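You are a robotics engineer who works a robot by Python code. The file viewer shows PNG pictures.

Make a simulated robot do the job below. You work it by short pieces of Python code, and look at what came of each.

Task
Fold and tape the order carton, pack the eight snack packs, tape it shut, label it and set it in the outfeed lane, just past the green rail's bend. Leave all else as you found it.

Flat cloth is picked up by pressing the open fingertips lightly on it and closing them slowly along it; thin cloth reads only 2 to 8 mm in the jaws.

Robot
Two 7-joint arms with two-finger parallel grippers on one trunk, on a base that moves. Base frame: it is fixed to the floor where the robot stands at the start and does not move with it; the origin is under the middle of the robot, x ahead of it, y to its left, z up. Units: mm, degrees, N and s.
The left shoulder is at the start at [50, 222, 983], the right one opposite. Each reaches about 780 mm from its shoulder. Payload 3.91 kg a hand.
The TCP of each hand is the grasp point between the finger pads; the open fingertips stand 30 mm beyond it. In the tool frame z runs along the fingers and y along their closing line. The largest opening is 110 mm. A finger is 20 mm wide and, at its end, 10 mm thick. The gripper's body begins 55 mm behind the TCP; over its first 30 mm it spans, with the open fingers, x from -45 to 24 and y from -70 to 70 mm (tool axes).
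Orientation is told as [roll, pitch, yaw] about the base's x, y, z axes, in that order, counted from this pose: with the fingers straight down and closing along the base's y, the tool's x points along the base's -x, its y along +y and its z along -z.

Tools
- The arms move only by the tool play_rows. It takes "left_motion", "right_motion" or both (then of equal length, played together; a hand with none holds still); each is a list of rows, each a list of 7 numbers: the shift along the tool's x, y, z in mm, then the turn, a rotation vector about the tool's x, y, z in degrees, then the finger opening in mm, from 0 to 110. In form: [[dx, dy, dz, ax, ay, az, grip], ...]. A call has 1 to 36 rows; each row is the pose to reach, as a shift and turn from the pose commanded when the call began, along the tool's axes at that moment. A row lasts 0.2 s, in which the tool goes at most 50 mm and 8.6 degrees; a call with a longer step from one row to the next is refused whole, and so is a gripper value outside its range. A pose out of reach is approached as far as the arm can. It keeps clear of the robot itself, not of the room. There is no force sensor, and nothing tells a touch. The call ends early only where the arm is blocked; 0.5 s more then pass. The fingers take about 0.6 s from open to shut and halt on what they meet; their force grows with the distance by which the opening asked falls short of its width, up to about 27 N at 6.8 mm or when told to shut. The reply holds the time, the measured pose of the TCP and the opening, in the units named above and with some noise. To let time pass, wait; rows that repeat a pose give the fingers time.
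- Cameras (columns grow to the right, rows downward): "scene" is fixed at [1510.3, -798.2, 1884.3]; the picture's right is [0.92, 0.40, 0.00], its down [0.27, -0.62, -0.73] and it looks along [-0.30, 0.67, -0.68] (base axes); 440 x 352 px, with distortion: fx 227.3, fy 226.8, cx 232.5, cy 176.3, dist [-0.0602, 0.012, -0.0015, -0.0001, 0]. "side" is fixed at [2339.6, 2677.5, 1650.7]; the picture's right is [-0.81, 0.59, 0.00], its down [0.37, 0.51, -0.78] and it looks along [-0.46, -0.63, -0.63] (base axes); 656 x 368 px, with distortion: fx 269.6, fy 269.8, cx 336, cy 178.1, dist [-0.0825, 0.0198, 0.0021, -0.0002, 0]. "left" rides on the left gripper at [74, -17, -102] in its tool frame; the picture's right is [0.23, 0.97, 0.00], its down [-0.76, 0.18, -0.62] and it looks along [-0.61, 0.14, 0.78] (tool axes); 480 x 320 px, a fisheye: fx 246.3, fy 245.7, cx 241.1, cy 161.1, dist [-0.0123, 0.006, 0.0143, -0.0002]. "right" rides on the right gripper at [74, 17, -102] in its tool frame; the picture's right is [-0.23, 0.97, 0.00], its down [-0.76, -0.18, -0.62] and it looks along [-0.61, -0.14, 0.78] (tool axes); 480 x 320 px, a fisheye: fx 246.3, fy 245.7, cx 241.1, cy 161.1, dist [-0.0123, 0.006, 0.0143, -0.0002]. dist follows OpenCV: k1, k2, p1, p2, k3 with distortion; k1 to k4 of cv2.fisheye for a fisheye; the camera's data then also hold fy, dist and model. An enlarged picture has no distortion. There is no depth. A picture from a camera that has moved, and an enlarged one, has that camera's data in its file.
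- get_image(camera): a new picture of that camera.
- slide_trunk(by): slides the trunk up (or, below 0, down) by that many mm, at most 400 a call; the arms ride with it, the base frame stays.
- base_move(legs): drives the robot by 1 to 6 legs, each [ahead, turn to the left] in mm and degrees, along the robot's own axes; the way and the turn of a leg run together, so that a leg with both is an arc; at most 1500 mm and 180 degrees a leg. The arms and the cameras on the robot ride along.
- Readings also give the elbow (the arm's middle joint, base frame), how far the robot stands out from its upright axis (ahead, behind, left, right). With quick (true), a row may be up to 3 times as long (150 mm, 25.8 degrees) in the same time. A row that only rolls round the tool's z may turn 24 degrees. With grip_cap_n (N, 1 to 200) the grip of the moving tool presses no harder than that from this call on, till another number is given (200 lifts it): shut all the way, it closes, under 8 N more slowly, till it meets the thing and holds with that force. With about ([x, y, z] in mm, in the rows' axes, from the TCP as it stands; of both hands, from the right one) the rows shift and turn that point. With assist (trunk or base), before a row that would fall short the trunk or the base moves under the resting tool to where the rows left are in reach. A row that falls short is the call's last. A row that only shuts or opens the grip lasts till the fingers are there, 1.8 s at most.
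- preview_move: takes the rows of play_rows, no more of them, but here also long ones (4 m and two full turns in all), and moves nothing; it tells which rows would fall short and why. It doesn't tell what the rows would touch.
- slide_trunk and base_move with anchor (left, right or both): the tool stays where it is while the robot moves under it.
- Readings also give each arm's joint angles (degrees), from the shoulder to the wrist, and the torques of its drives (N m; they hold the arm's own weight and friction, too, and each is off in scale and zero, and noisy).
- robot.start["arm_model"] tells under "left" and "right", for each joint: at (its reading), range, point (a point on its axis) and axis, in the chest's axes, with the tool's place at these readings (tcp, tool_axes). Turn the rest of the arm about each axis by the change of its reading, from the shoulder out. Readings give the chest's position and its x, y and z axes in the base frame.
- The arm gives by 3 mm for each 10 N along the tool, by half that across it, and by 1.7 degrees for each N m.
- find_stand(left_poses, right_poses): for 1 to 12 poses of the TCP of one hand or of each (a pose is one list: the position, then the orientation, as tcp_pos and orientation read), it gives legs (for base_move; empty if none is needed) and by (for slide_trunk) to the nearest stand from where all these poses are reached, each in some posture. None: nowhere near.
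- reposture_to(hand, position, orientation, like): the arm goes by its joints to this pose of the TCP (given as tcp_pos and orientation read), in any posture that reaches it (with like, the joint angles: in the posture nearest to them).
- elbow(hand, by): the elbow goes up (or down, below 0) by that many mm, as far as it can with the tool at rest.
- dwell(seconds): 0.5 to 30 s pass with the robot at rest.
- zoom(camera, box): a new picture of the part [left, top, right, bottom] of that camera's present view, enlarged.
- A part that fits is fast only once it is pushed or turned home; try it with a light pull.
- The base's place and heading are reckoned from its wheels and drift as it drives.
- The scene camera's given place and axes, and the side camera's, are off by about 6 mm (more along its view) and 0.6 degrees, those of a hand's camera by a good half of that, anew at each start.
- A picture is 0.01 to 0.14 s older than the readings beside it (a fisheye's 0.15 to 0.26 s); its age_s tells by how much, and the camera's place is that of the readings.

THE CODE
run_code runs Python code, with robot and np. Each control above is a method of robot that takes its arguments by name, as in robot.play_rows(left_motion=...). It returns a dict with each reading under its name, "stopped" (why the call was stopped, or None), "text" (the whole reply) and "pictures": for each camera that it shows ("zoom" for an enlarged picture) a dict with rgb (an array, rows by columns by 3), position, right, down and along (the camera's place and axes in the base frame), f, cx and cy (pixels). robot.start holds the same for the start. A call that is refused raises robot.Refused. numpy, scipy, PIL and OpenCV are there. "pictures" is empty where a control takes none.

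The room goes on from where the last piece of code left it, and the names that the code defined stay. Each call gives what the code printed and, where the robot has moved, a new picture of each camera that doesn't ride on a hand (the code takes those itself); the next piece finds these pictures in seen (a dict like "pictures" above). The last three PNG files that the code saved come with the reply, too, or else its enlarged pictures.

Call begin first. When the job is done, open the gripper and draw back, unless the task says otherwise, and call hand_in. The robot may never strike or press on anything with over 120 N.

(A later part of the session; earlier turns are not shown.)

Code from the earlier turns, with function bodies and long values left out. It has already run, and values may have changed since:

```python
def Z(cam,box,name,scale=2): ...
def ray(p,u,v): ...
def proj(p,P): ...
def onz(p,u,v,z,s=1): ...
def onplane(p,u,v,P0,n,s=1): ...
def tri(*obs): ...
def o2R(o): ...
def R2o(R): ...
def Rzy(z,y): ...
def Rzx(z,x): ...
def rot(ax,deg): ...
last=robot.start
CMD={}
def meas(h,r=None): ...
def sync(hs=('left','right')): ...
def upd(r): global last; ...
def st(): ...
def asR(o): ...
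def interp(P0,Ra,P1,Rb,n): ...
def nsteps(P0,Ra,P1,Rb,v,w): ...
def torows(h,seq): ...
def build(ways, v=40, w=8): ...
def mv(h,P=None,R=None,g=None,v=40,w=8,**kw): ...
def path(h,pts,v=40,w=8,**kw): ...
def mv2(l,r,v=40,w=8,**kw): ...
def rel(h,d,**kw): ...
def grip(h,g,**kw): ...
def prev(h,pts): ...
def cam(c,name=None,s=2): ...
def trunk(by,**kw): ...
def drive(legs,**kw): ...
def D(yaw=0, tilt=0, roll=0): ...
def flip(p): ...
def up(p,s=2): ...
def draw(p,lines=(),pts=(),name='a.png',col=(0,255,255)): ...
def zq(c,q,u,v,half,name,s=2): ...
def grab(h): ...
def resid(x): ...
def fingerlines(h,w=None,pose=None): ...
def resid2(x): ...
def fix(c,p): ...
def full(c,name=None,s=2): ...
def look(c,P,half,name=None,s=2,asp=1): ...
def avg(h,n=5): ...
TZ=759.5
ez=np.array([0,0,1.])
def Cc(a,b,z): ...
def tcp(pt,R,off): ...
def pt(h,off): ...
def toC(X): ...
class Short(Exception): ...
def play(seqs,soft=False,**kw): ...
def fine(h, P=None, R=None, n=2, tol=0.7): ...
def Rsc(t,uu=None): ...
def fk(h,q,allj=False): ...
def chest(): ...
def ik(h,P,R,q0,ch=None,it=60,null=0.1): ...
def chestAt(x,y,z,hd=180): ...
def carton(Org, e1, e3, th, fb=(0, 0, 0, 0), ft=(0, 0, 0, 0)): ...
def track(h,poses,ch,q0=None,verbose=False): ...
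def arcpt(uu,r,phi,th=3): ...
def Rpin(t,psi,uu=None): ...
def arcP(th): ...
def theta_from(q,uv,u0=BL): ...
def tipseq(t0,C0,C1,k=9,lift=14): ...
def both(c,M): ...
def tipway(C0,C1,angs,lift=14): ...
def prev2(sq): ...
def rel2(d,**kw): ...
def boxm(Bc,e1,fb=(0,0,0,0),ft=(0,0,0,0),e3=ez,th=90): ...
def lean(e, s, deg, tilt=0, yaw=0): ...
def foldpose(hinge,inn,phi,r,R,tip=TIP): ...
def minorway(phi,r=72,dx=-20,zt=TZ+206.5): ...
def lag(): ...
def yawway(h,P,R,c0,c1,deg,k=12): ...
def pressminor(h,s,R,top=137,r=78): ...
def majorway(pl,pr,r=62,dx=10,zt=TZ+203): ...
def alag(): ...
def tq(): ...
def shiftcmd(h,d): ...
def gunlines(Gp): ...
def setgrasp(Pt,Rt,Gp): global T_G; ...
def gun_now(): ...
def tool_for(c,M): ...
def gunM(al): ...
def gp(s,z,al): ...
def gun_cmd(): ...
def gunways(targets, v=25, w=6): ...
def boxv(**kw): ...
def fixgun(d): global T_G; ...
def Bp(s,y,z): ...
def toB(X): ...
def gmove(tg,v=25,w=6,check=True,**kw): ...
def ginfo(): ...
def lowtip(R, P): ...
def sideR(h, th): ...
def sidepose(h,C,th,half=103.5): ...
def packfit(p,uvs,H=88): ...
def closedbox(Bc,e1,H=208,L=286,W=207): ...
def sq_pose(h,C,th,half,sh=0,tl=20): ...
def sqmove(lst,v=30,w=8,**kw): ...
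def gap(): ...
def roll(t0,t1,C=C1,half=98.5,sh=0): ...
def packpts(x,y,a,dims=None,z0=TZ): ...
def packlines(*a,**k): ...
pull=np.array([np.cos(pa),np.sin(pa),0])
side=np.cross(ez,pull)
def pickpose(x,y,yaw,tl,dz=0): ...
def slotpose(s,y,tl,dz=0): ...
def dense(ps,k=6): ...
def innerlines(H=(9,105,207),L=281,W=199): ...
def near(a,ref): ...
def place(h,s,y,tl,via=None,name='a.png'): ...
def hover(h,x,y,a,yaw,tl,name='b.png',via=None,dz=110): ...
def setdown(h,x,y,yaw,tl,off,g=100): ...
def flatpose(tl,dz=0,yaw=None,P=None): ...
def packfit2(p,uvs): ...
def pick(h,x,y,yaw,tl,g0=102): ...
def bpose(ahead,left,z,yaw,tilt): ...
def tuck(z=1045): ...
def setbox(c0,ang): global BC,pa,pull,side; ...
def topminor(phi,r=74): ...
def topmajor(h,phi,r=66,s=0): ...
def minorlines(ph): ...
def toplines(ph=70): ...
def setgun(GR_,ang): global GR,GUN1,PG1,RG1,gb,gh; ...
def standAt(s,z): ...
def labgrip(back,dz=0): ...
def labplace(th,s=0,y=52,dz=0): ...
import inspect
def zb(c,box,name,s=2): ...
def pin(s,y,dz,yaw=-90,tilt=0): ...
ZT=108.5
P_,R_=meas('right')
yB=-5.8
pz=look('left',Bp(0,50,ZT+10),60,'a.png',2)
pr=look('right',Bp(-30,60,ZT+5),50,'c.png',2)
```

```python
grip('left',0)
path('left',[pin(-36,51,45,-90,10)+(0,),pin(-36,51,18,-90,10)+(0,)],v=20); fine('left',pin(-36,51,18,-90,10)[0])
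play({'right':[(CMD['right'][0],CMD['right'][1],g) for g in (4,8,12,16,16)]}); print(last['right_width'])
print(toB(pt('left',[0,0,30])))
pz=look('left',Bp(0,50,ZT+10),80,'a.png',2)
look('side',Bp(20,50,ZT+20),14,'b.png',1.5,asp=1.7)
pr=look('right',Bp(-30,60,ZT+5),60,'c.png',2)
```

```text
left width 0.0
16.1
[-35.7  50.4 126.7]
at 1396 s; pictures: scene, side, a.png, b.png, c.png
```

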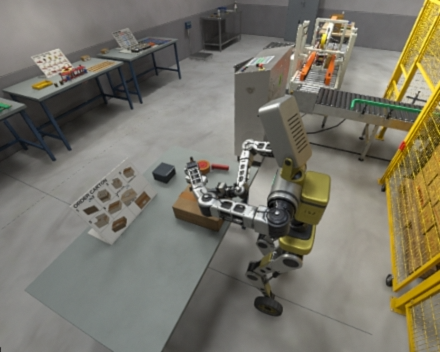

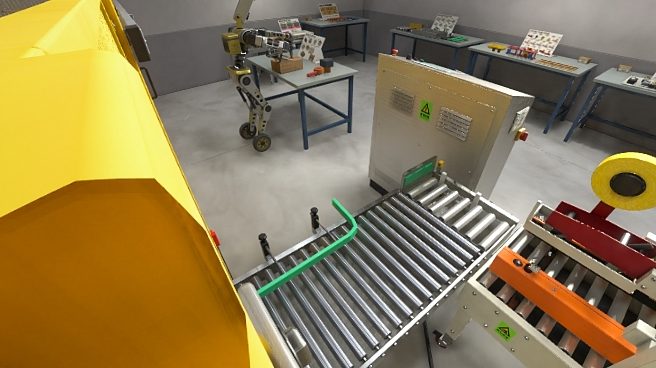

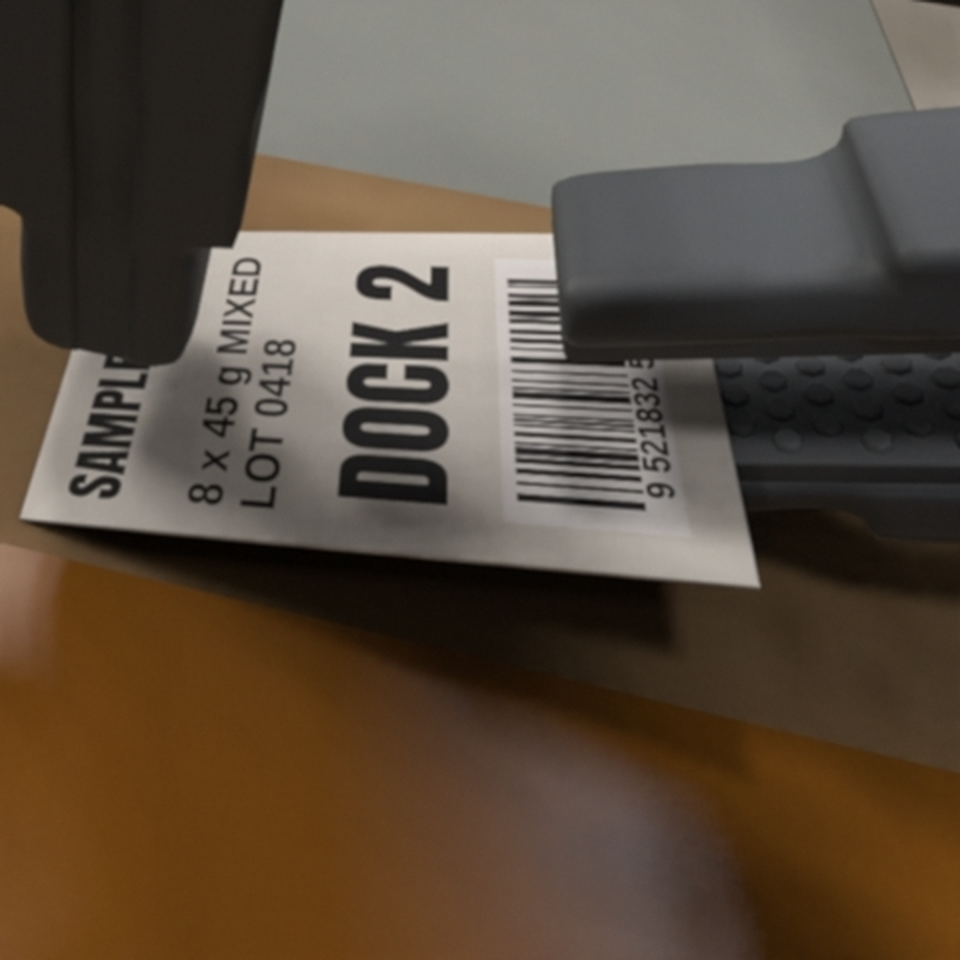

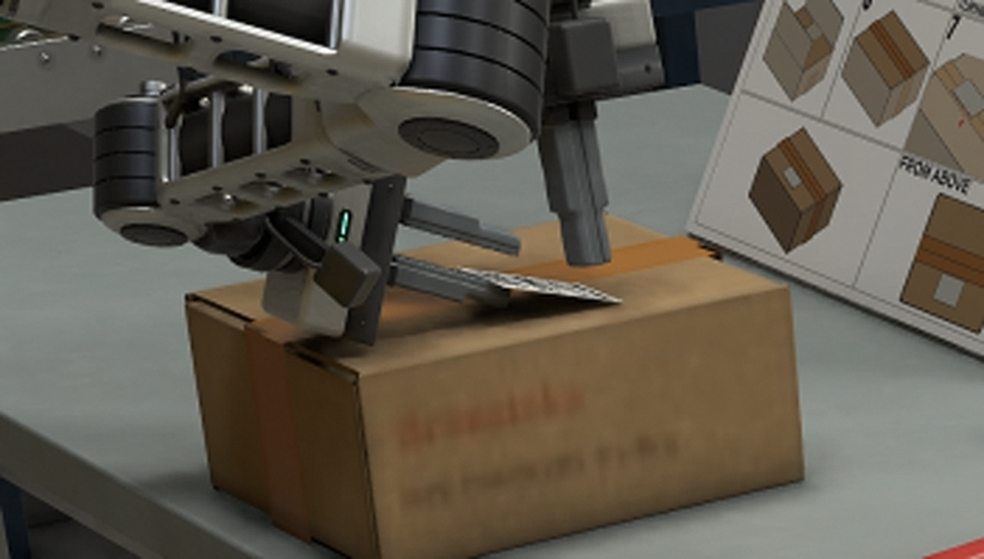

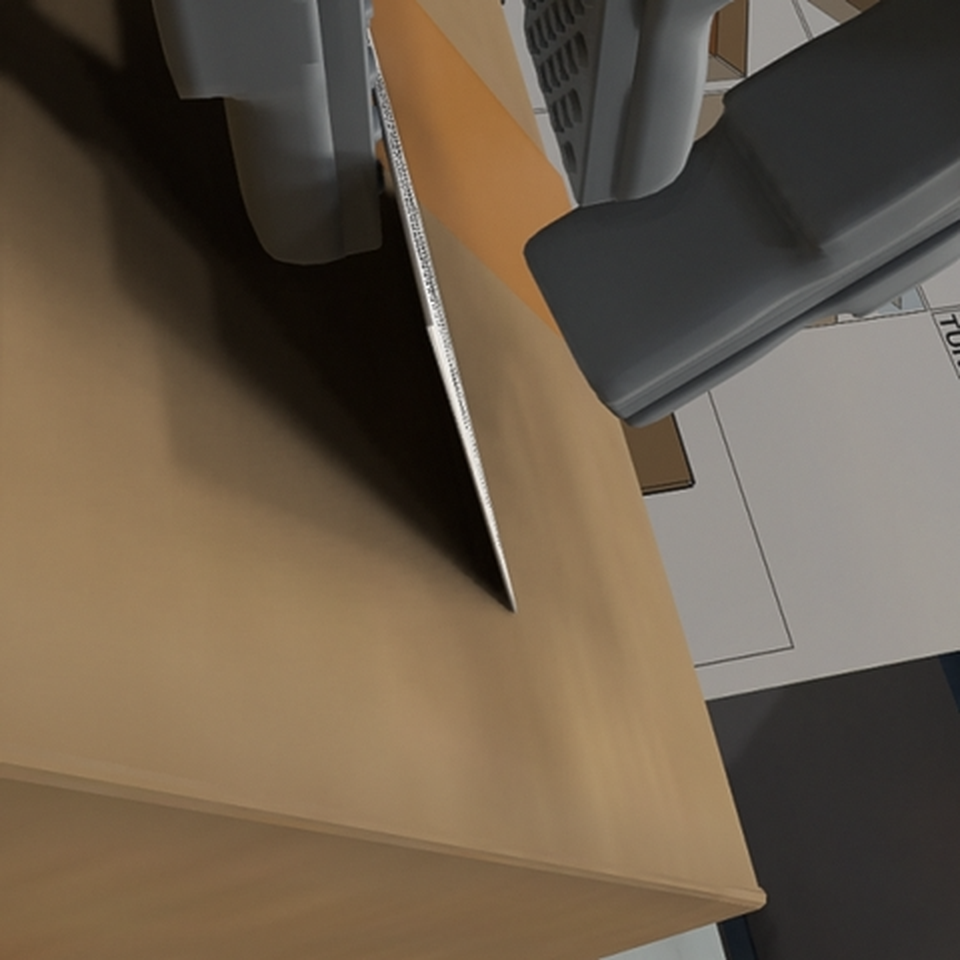

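```python
off=CMD['left'][0]-pin(-36,51,18,-90,10)[0]
for dz in (10,8,6,4.5,3):
    P,R=pin(-36,51,dz,-90,10); mv('left',P+off,R,v=4)
    e=toB(pt('left',[0,0,30]))[2]-(ZT+dz); print(dz,np.round(toB(pt('left',[0,0,30])),1),round(e,1))
    if e>1.6: break
pz=look('left',Bp(0,50,ZT+10),80,'a.png',2)
pr=look('right',Bp(-30,60,ZT+5),60,'c.png',2)
```

```text
10 [-35.   51.3 118.1] -0.4
8 [-36.   52.1 115.7] -0.8
6 [-35.9  52.1 115.2] 0.7
4.5 [-36.1  50.9 116.4] 3.4
at 1399 s; pictures: scene, side, a.png, c.png
```

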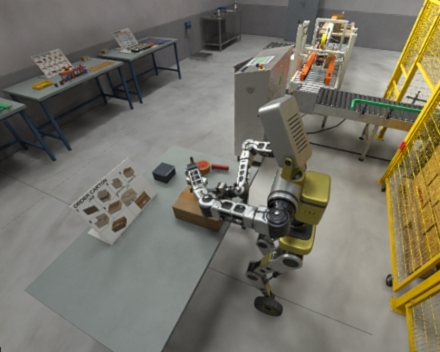

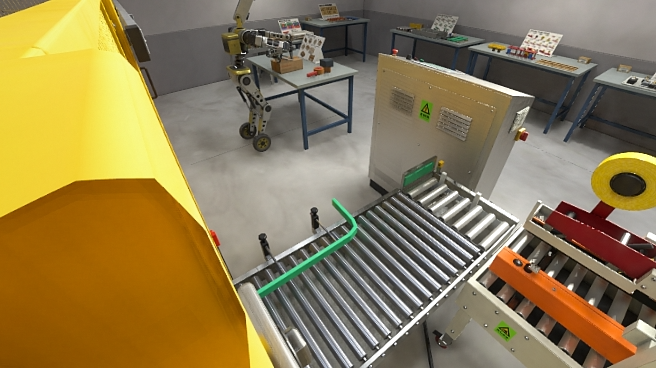

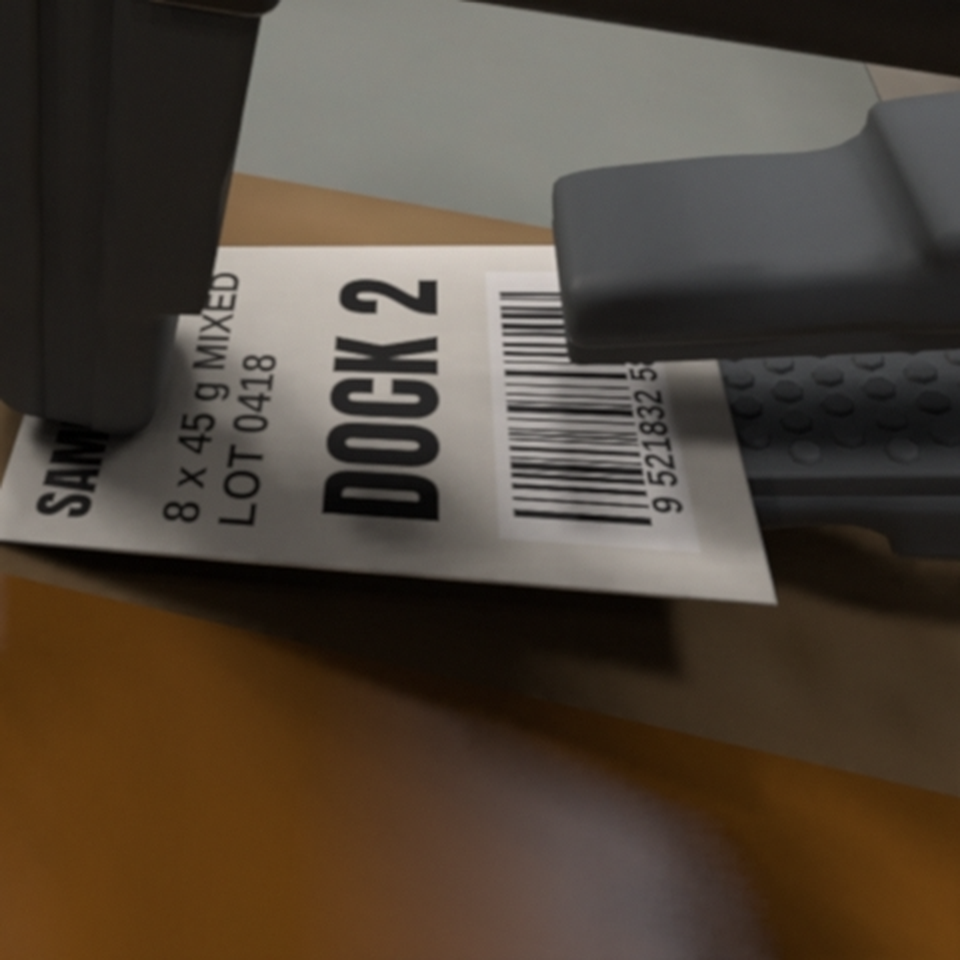

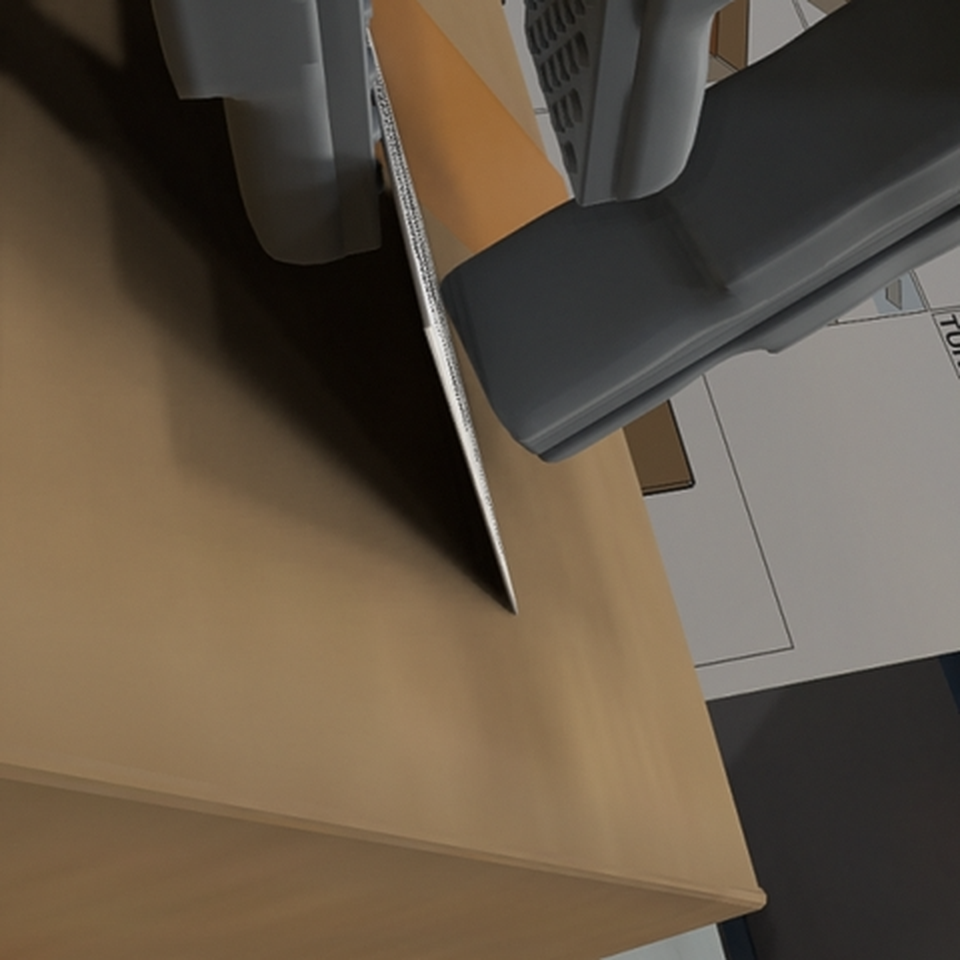

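```python
Pr,Rr=CMD['right'][:2]; Pl,Rl=CMD['left'][:2]
play(build([{'right':(Pr+pull*24,Rr,16),'left':(Pl-ez*1.5,Rl,0)}],4,8))
print(toB(pt('left',[0,0,30])))
mv('right',Pr+pull*45+ez*25,Rr,16,v=15)
print(toB(pt('left',[0,0,30])))
pz=look('left',Bp(0,50,ZT+10),100,'a.png',2)
pr=look('right',Bp(0,50,ZT+5),60,'c.png',2)
```

```text
[-34.3  50.7 111.7]
[-34.3  50.6 111.7]
at 1401 s; pictures: scene, side, a.png, c.png
```

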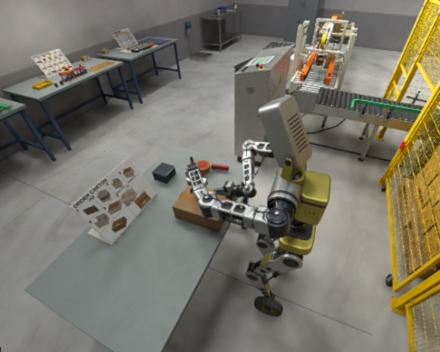

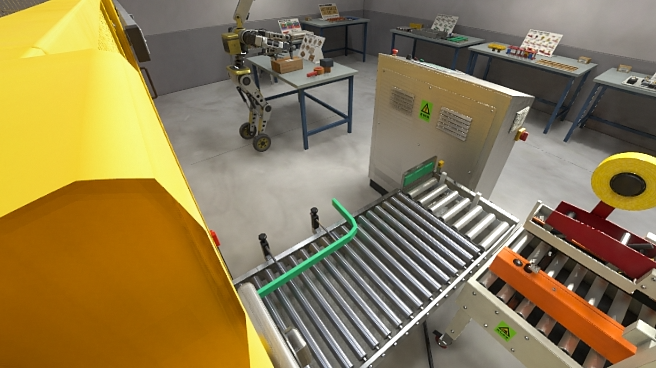

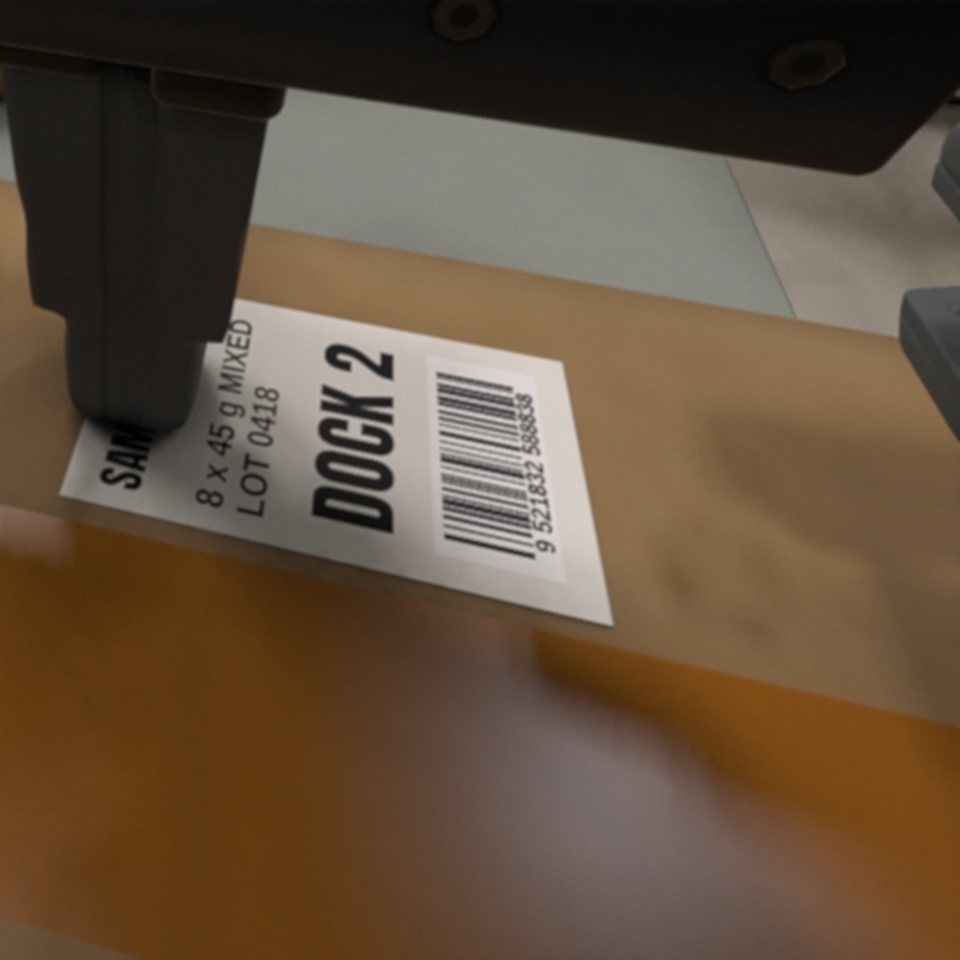

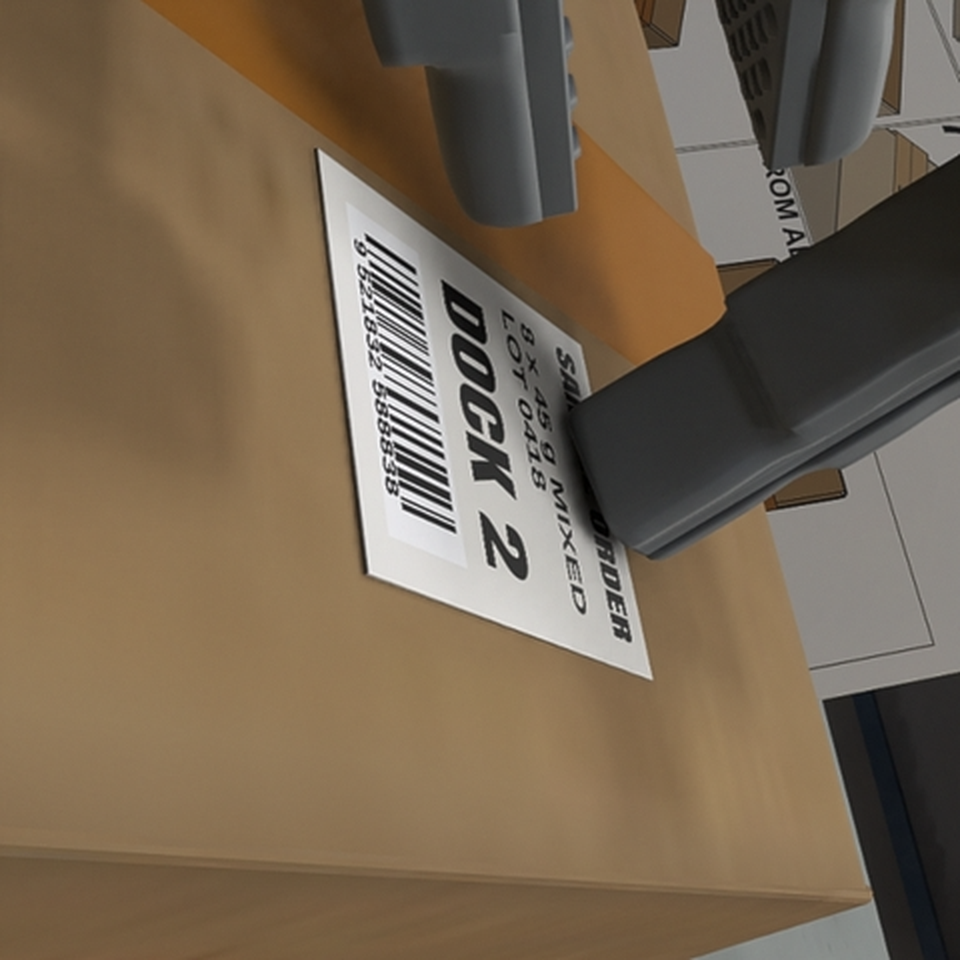

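```python
mv('right',Pr+pull*60+ez*70+side*40,Rr,16,v=20)
def lp(s,y,dz,v=10):
    P,R=pin(s,y,dz,-90,5); mv('left',P+off,R,0,v=v); t=toB(pt('left',[0,0,30])); return np.round(t,1),round(t[2]-(ZT+dz),1)
lp(-34,51,12)
for s in (0,24,-24):
    lp(s,51,12,20); lp(s,51,4,6)
    for dz in (0,-2,-3.5):
        r=lp(s,51,dz,3); print(s,dz,r)
        if r[1]>4.2: break
    upd(robot.dwell(seconds=1.2))
    lp(s,51,12,10)
pz=look('left',Bp(0,50,ZT+10),100,'a.png',2)
pr=look('right',Bp(0,50,ZT+5),50,'c.png',2)
```

```text
0 0 (array([  1.2,  50.8, 112.1]), np.float64(3.6))
note: left off by [ 0.6 -0.9  5.3]
0 -2 (array([  1.2,  50.8, 112. ]), np.float64(5.5))
24 0 (array([ 25.8,  51. , 110.2]), np.float64(1.7))
24 -2 (array([ 25.8,  51.1, 110.1]), np.float64(3.6))
note: left off by [ 1.2 -0.7  4.8]
24 -3.5 (array([ 25.8,  51.1, 110. ]), np.float64(5.0))
-24 0 (array([-24.1,  50.9, 110.5]), np.float64(2.0))
-24 -2 (array([-24. ,  51. , 110.4]), np.float64(3.9))
note: left off by [-0.5 -0.7  5.1]
-24 -3.5 (array([-24. ,  51. , 110.3]), np.float64(5.3))
at 1418 s; pictures: scene, side, a.png, c.png
```

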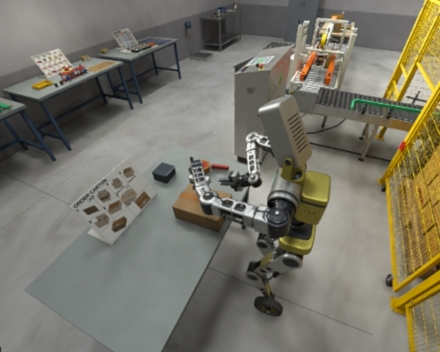

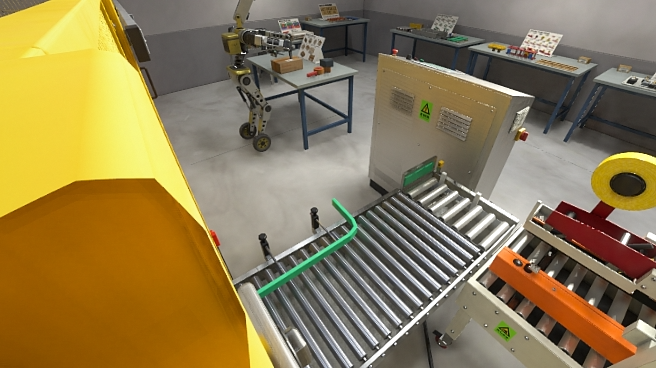

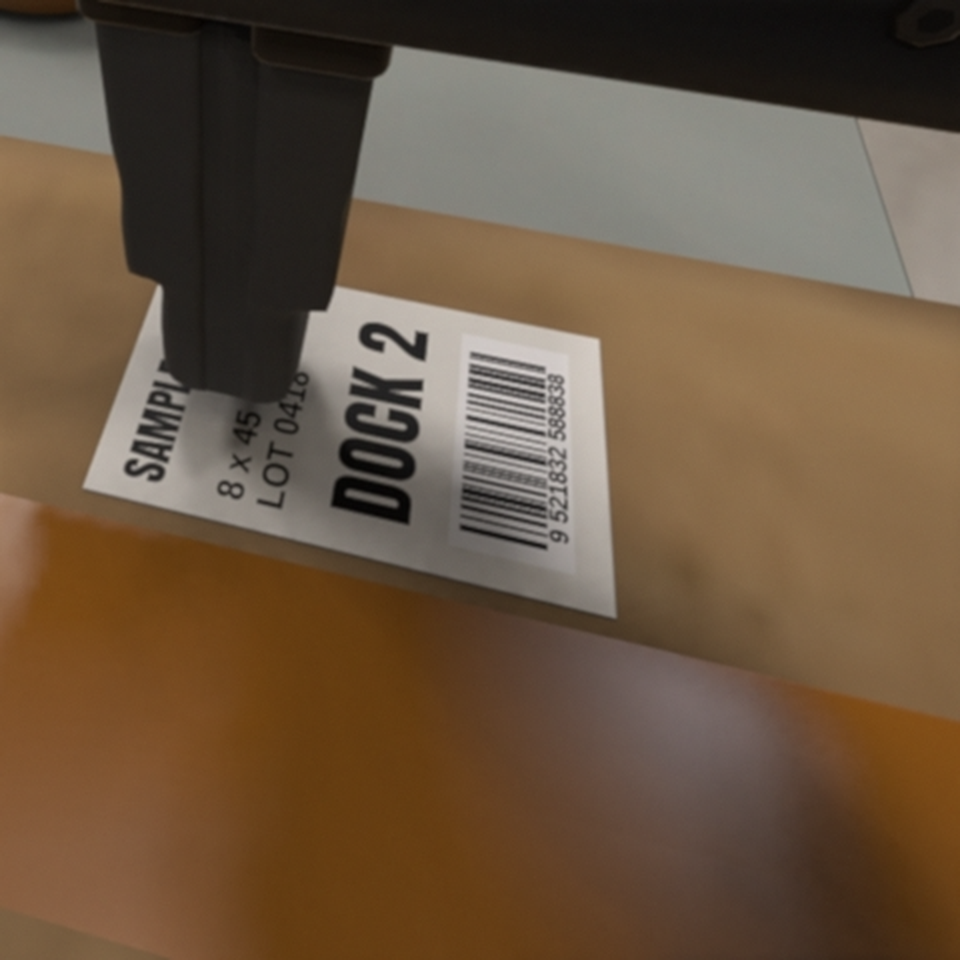

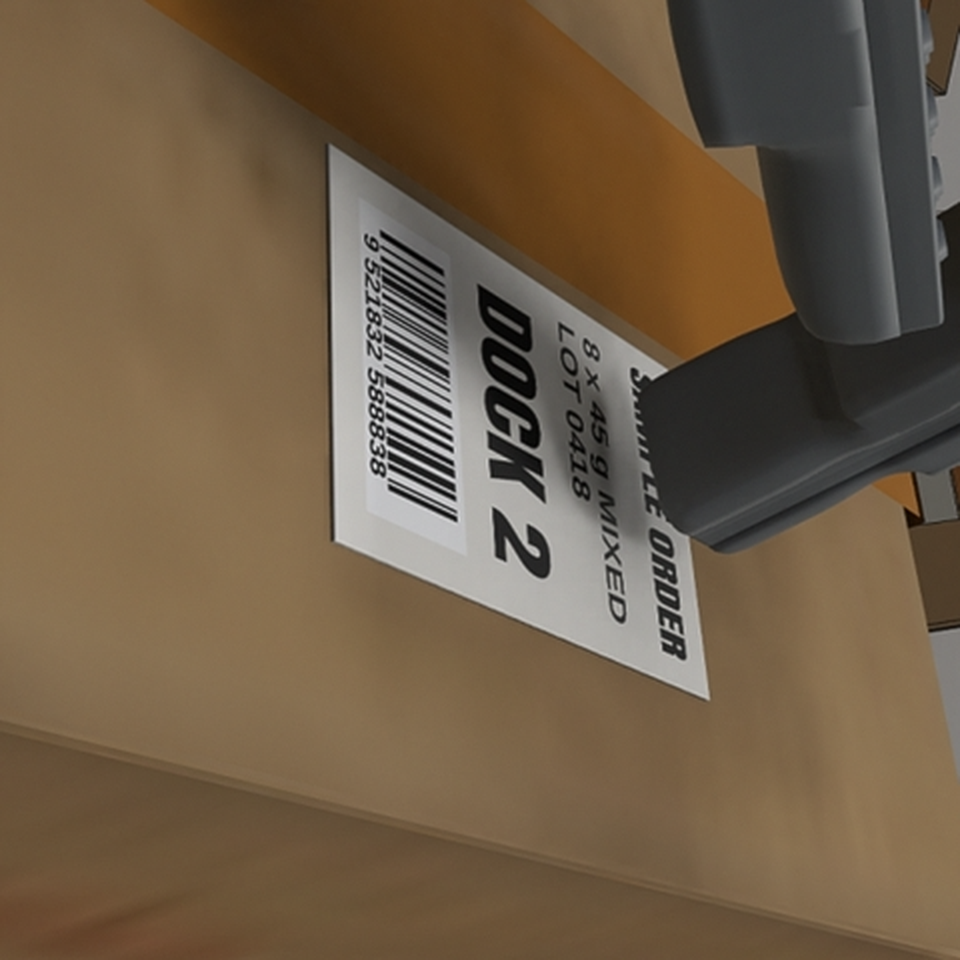

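```python
lp(-8,51,8,15); print(lp(-8,51,0.3,4)); print(lp(6,51,0.3,3)); lp(6,51,14,8); lp(-24,51,12,15)
pr2=look('right',Bp(0,50,ZT+5),50,'c.png',2)
pz=look('left',Bp(0,50,ZT+10),100,'a.png',2)
```

```text
(array([ -8.1,  51.8, 110.9]), np.float64(2.1))
(array([  3.6,  51.2, 111.5]), np.float64(2.7))
at 1422 s; pictures: scene, side, c.png, a.png
```

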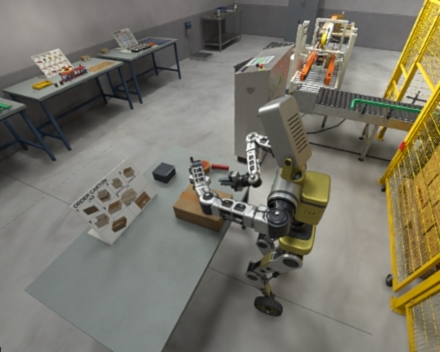

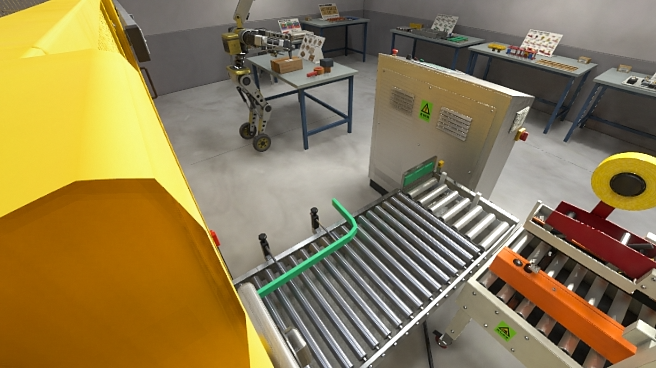

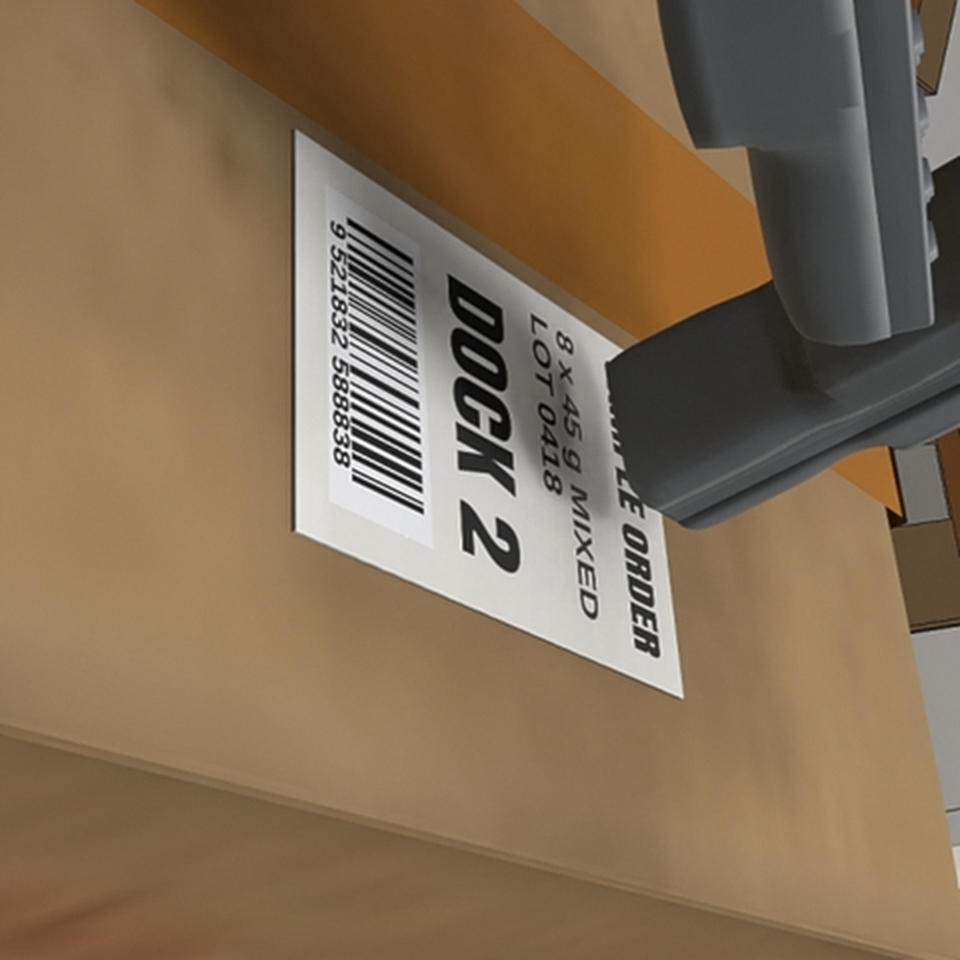

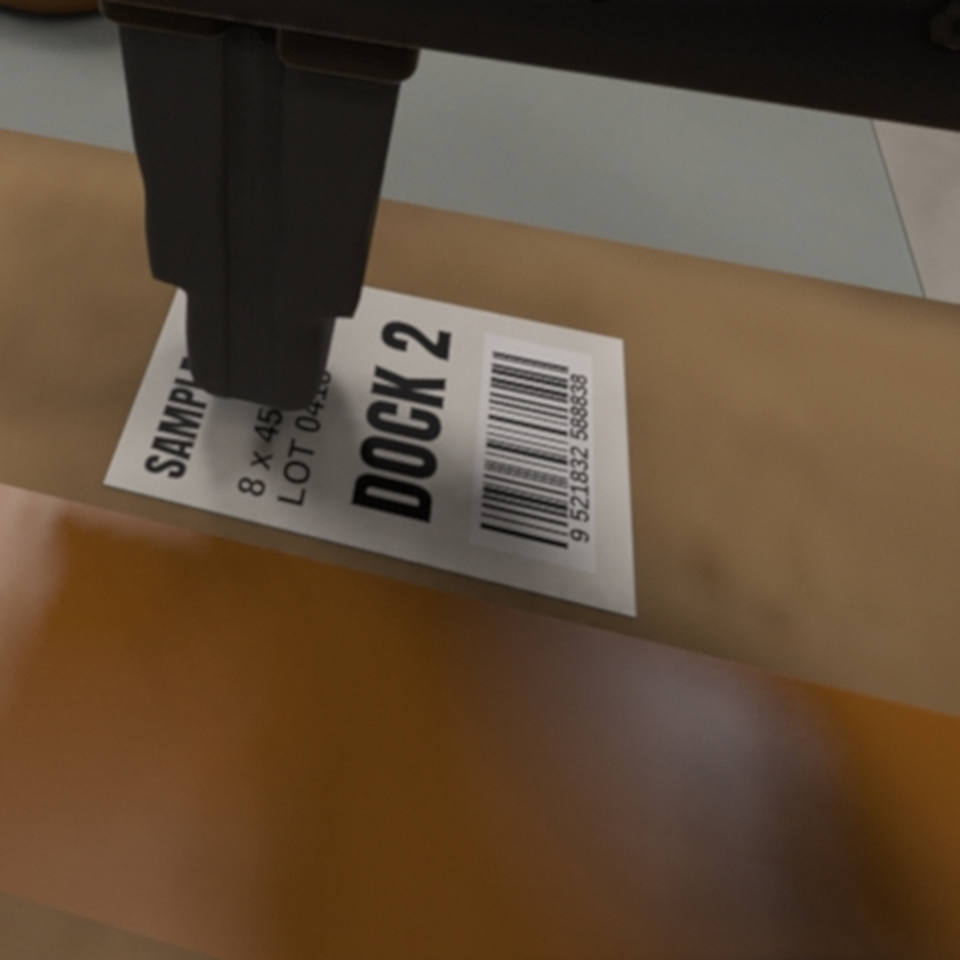

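```python
mv2((Bp(0,-150,ZT+150),D(yB-70,20),110),(Bp(60,200,ZT+130),D(yB+20,50),110)); st()
S1=look('scene',(1950,2100,600),50,'a.png',2.4,asp=1.25)
S2=look('side',(1950,2150,700),110,'b.png',2,asp=1.7)
S3=look('scene',(1900,1200,300),110,'c.png',2.4,asp=1.25)
```

```text
left [ 982.9 -185.6 1016.7] [  0.  -20.1 104.2] w 109.8 q [ 87.6  43.7 -82.1  92.8  96.1 -77.7 -22.2] elb [1182.8 -467.3 1162.9]
right [1076.6  153.8  997.2] [   0.   -49.8 -166. ] w 110.2 q [ 68.5  70.9 -78.7 135.6  38.1 -56.3  58.3] elb [1385.1  427.8 1133.4]
t 1425.6 base [1498.1, -77.7, 175.0] chest [1497.5, -81.5, 1171.3] trunk [-411.0, 71.0] out [573.0, 293.0, 480.0, 559.0]
at 1426 s; pictures: scene, side, a.png, b.png, c.png
```

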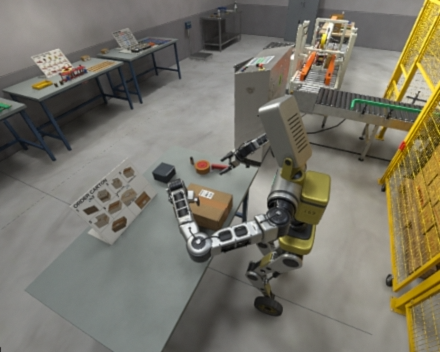

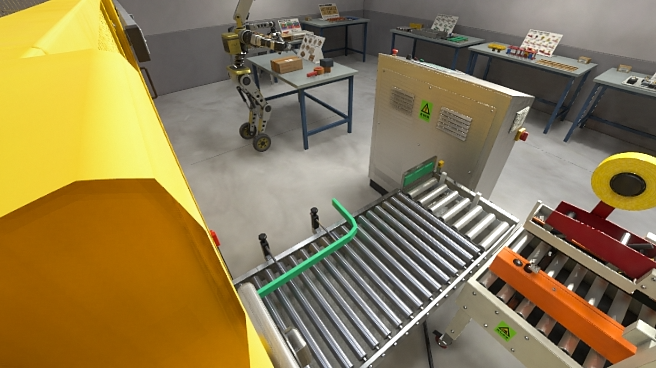

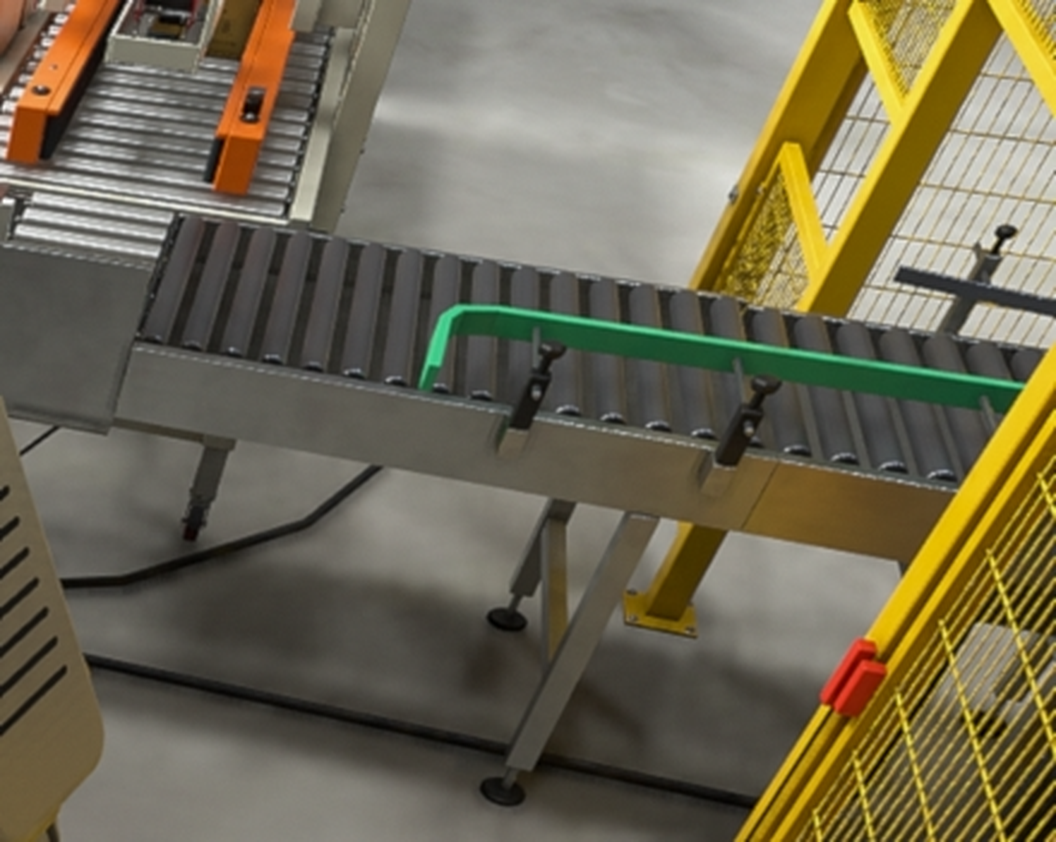

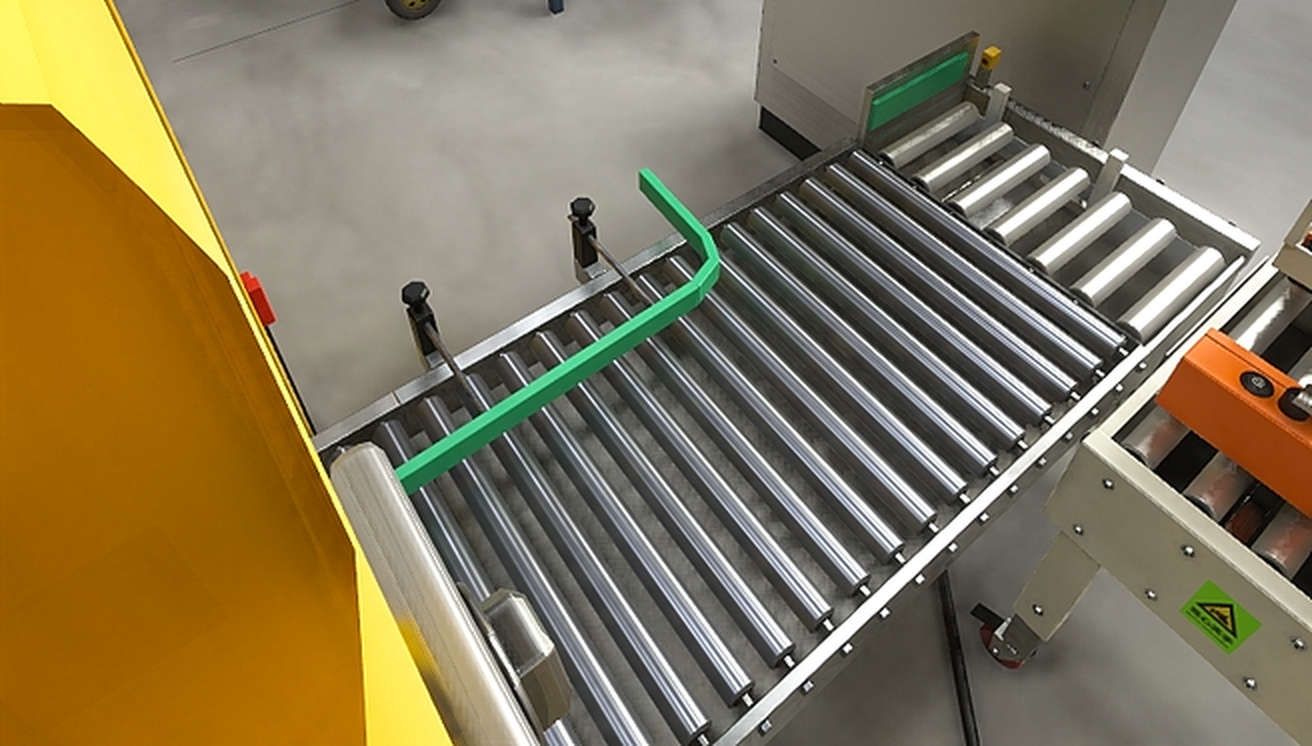

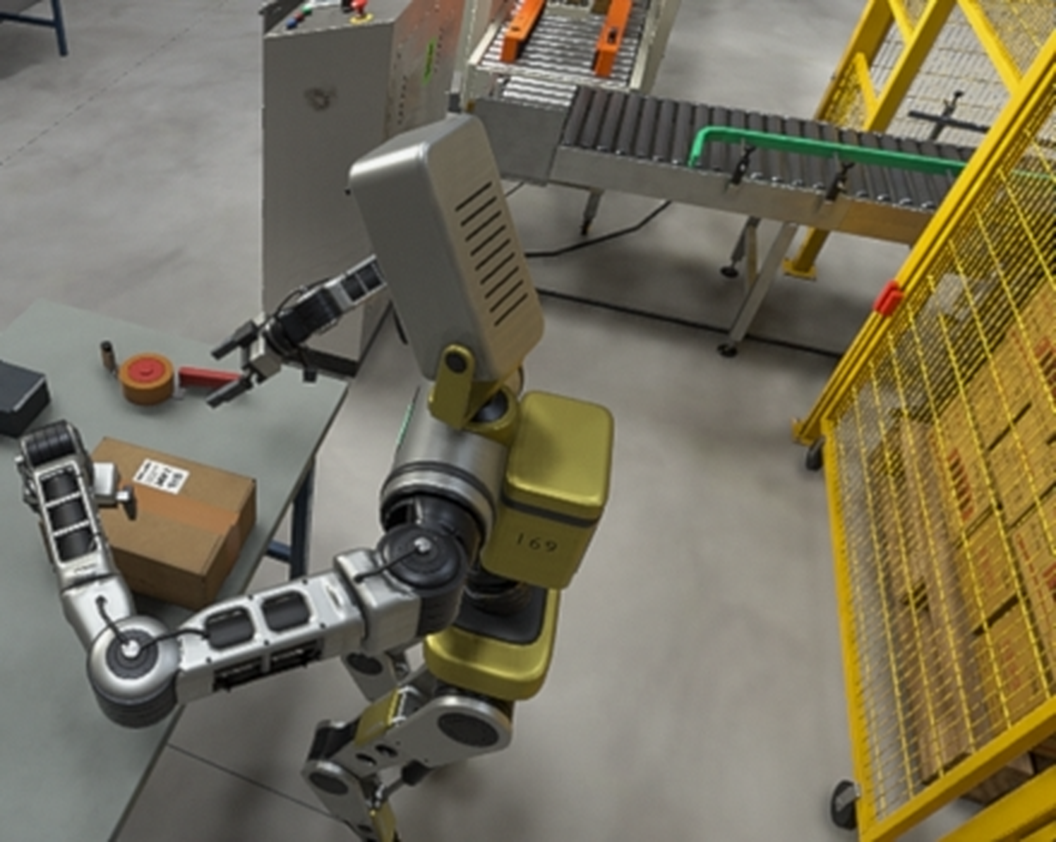

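```python
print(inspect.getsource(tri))
for nm,a,b in [('tip',(428,365),(646,170)),('bend',(453,310),(716,262)),('straight',(495,308),(700,290)),('k1',(552,348),(583,206)),('k2',(766,383),(416,291)),('cnear',(135,343),(856,138)),('cfar',(180,214),(1137,345)),('seam',(778,461),(395,397))]:
    print(nm,tri([(S1,*a),(S2,*b)]))
for nm,p,uv,z in [('post',S3,(805,432),0),('wheel1',S3,(815,468),0),('wheel2',S3,(843,826),0),('farpost',S1,(660,615),0),('leg',S1,(503,793),0),('leg2',S1,(507,620),0),('cable',S1,(90,662),5),('cable',S1,(750,800),5),('cab',S3,(358,378),0),
   ('rail',S2,(400,470),765),('rail',S2,(560,378),765),('near',S2,(320,440),685),('near',S2,(700,222),685),('far',S2,(740,735),685),('far',S2,(1100,385),685)]:
    print(nm,np.round(onz(p,*uv,z)))
B1=look('scene',Bp(0,0,60)+[0,60,0],36,'a.png',2,asp=1.25)
B2=look('side',Bp(0,0,60)+[0,60,0],16,'b.png',1.5,asp=1.7)
```

```text
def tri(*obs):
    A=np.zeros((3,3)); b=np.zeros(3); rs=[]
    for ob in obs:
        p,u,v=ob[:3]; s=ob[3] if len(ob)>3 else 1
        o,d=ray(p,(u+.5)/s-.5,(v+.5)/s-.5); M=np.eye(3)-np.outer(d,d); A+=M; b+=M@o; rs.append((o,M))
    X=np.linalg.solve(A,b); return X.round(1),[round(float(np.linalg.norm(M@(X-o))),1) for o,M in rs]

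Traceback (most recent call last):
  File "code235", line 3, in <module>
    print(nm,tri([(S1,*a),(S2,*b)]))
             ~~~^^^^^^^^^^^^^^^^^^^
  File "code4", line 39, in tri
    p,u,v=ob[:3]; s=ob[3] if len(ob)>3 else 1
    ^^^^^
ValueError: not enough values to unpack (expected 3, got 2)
at 1426 s; pictures: none, as the robot has not moved
```

```python
for nm,a,b in [('tip',(428,365),(646,170)),('bend',(453,310),(716,262)),('straight',(495,308),(700,290)),('k1',(552,348),(583,206)),('k2',(766,383),(416,291)),('cnear',(135,343),(856,138)),('cfar',(180,214),(1137,345)),('seam',(778,461),(395,397))]:
    print(nm,tri((S1,*a),(S2,*b)))
for nm,p,uv,z in [('post',S3,(805,432),0),('wheel1',S3,(815,468),0),('wheel2',S3,(843,826),0),('farpost',S1,(660,615),0),('leg',S1,(503,793),0),('leg2',S1,(507,620),0),('cable',S1,(90,662),5),('cable',S1,(750,800),5),('cab',S3,(358,378),0),
   ('rail',S2,(400,470),765),('rail',S2,(560,378),765),('near',S2,(320,440),685),('near',S2,(700,222),685),('far',S2,(740,735),685),('far',S2,(1100,385),685)]:
    print(nm,np.round(onz(p,*uv,z)))
B1=look('scene',Bp(0,0,60)+[0,60,0],36,'a.png',2,asp=1.25)
B2=look('side',Bp(0,0,60)+[0,60,0],16,'b.png',1.5,asp=1.7)
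```

```text
tip (array([1781.9, 1904.5,  759.2]), [6.1, 6.1])
bend (array([1809.1, 2107.4,  760.2]), [8.4, 8.4])
straight (array([1861.9, 2134.3,  764. ]), [5.1, 5.1])
k1 (array([1923.1, 1945. ,  796.6]), [1.2, 1.2])
k2 (array([2177.5, 1945.9,  797. ]), [5.6, 5.6])
cnear (array([1389.8, 1982.4,  681.3]), [9.9, 9.9])
cfar (array([1389.4, 2501.1,  686.2]), [18.6, 18.6])
seam (array([2246.3, 1985.6,  677.8]), [6.1, 6.1])
post [2385. 1708.    0.]
wheel1 [2406. 1539.   -0.]
wheel2 [2404.  363.   -0.]
farpost [2411. 2776.    0.]
leg [2145. 2064.    0.]
leg2 [2143. 2639.    0.]
cable [1440. 2169.    5.]
cable [2523. 2203.    5.]
cab [ 948. 1374.    0.]
rail [2280. 2135.  765.]
rail [2082. 2140.  765.]
near [2337. 1994.  685.]
near [1744. 1983.  685.]
far [2122. 2518.  685.]
far [1508. 2505.  685.]
at 1426 s; pictures: a.png, b.png
```

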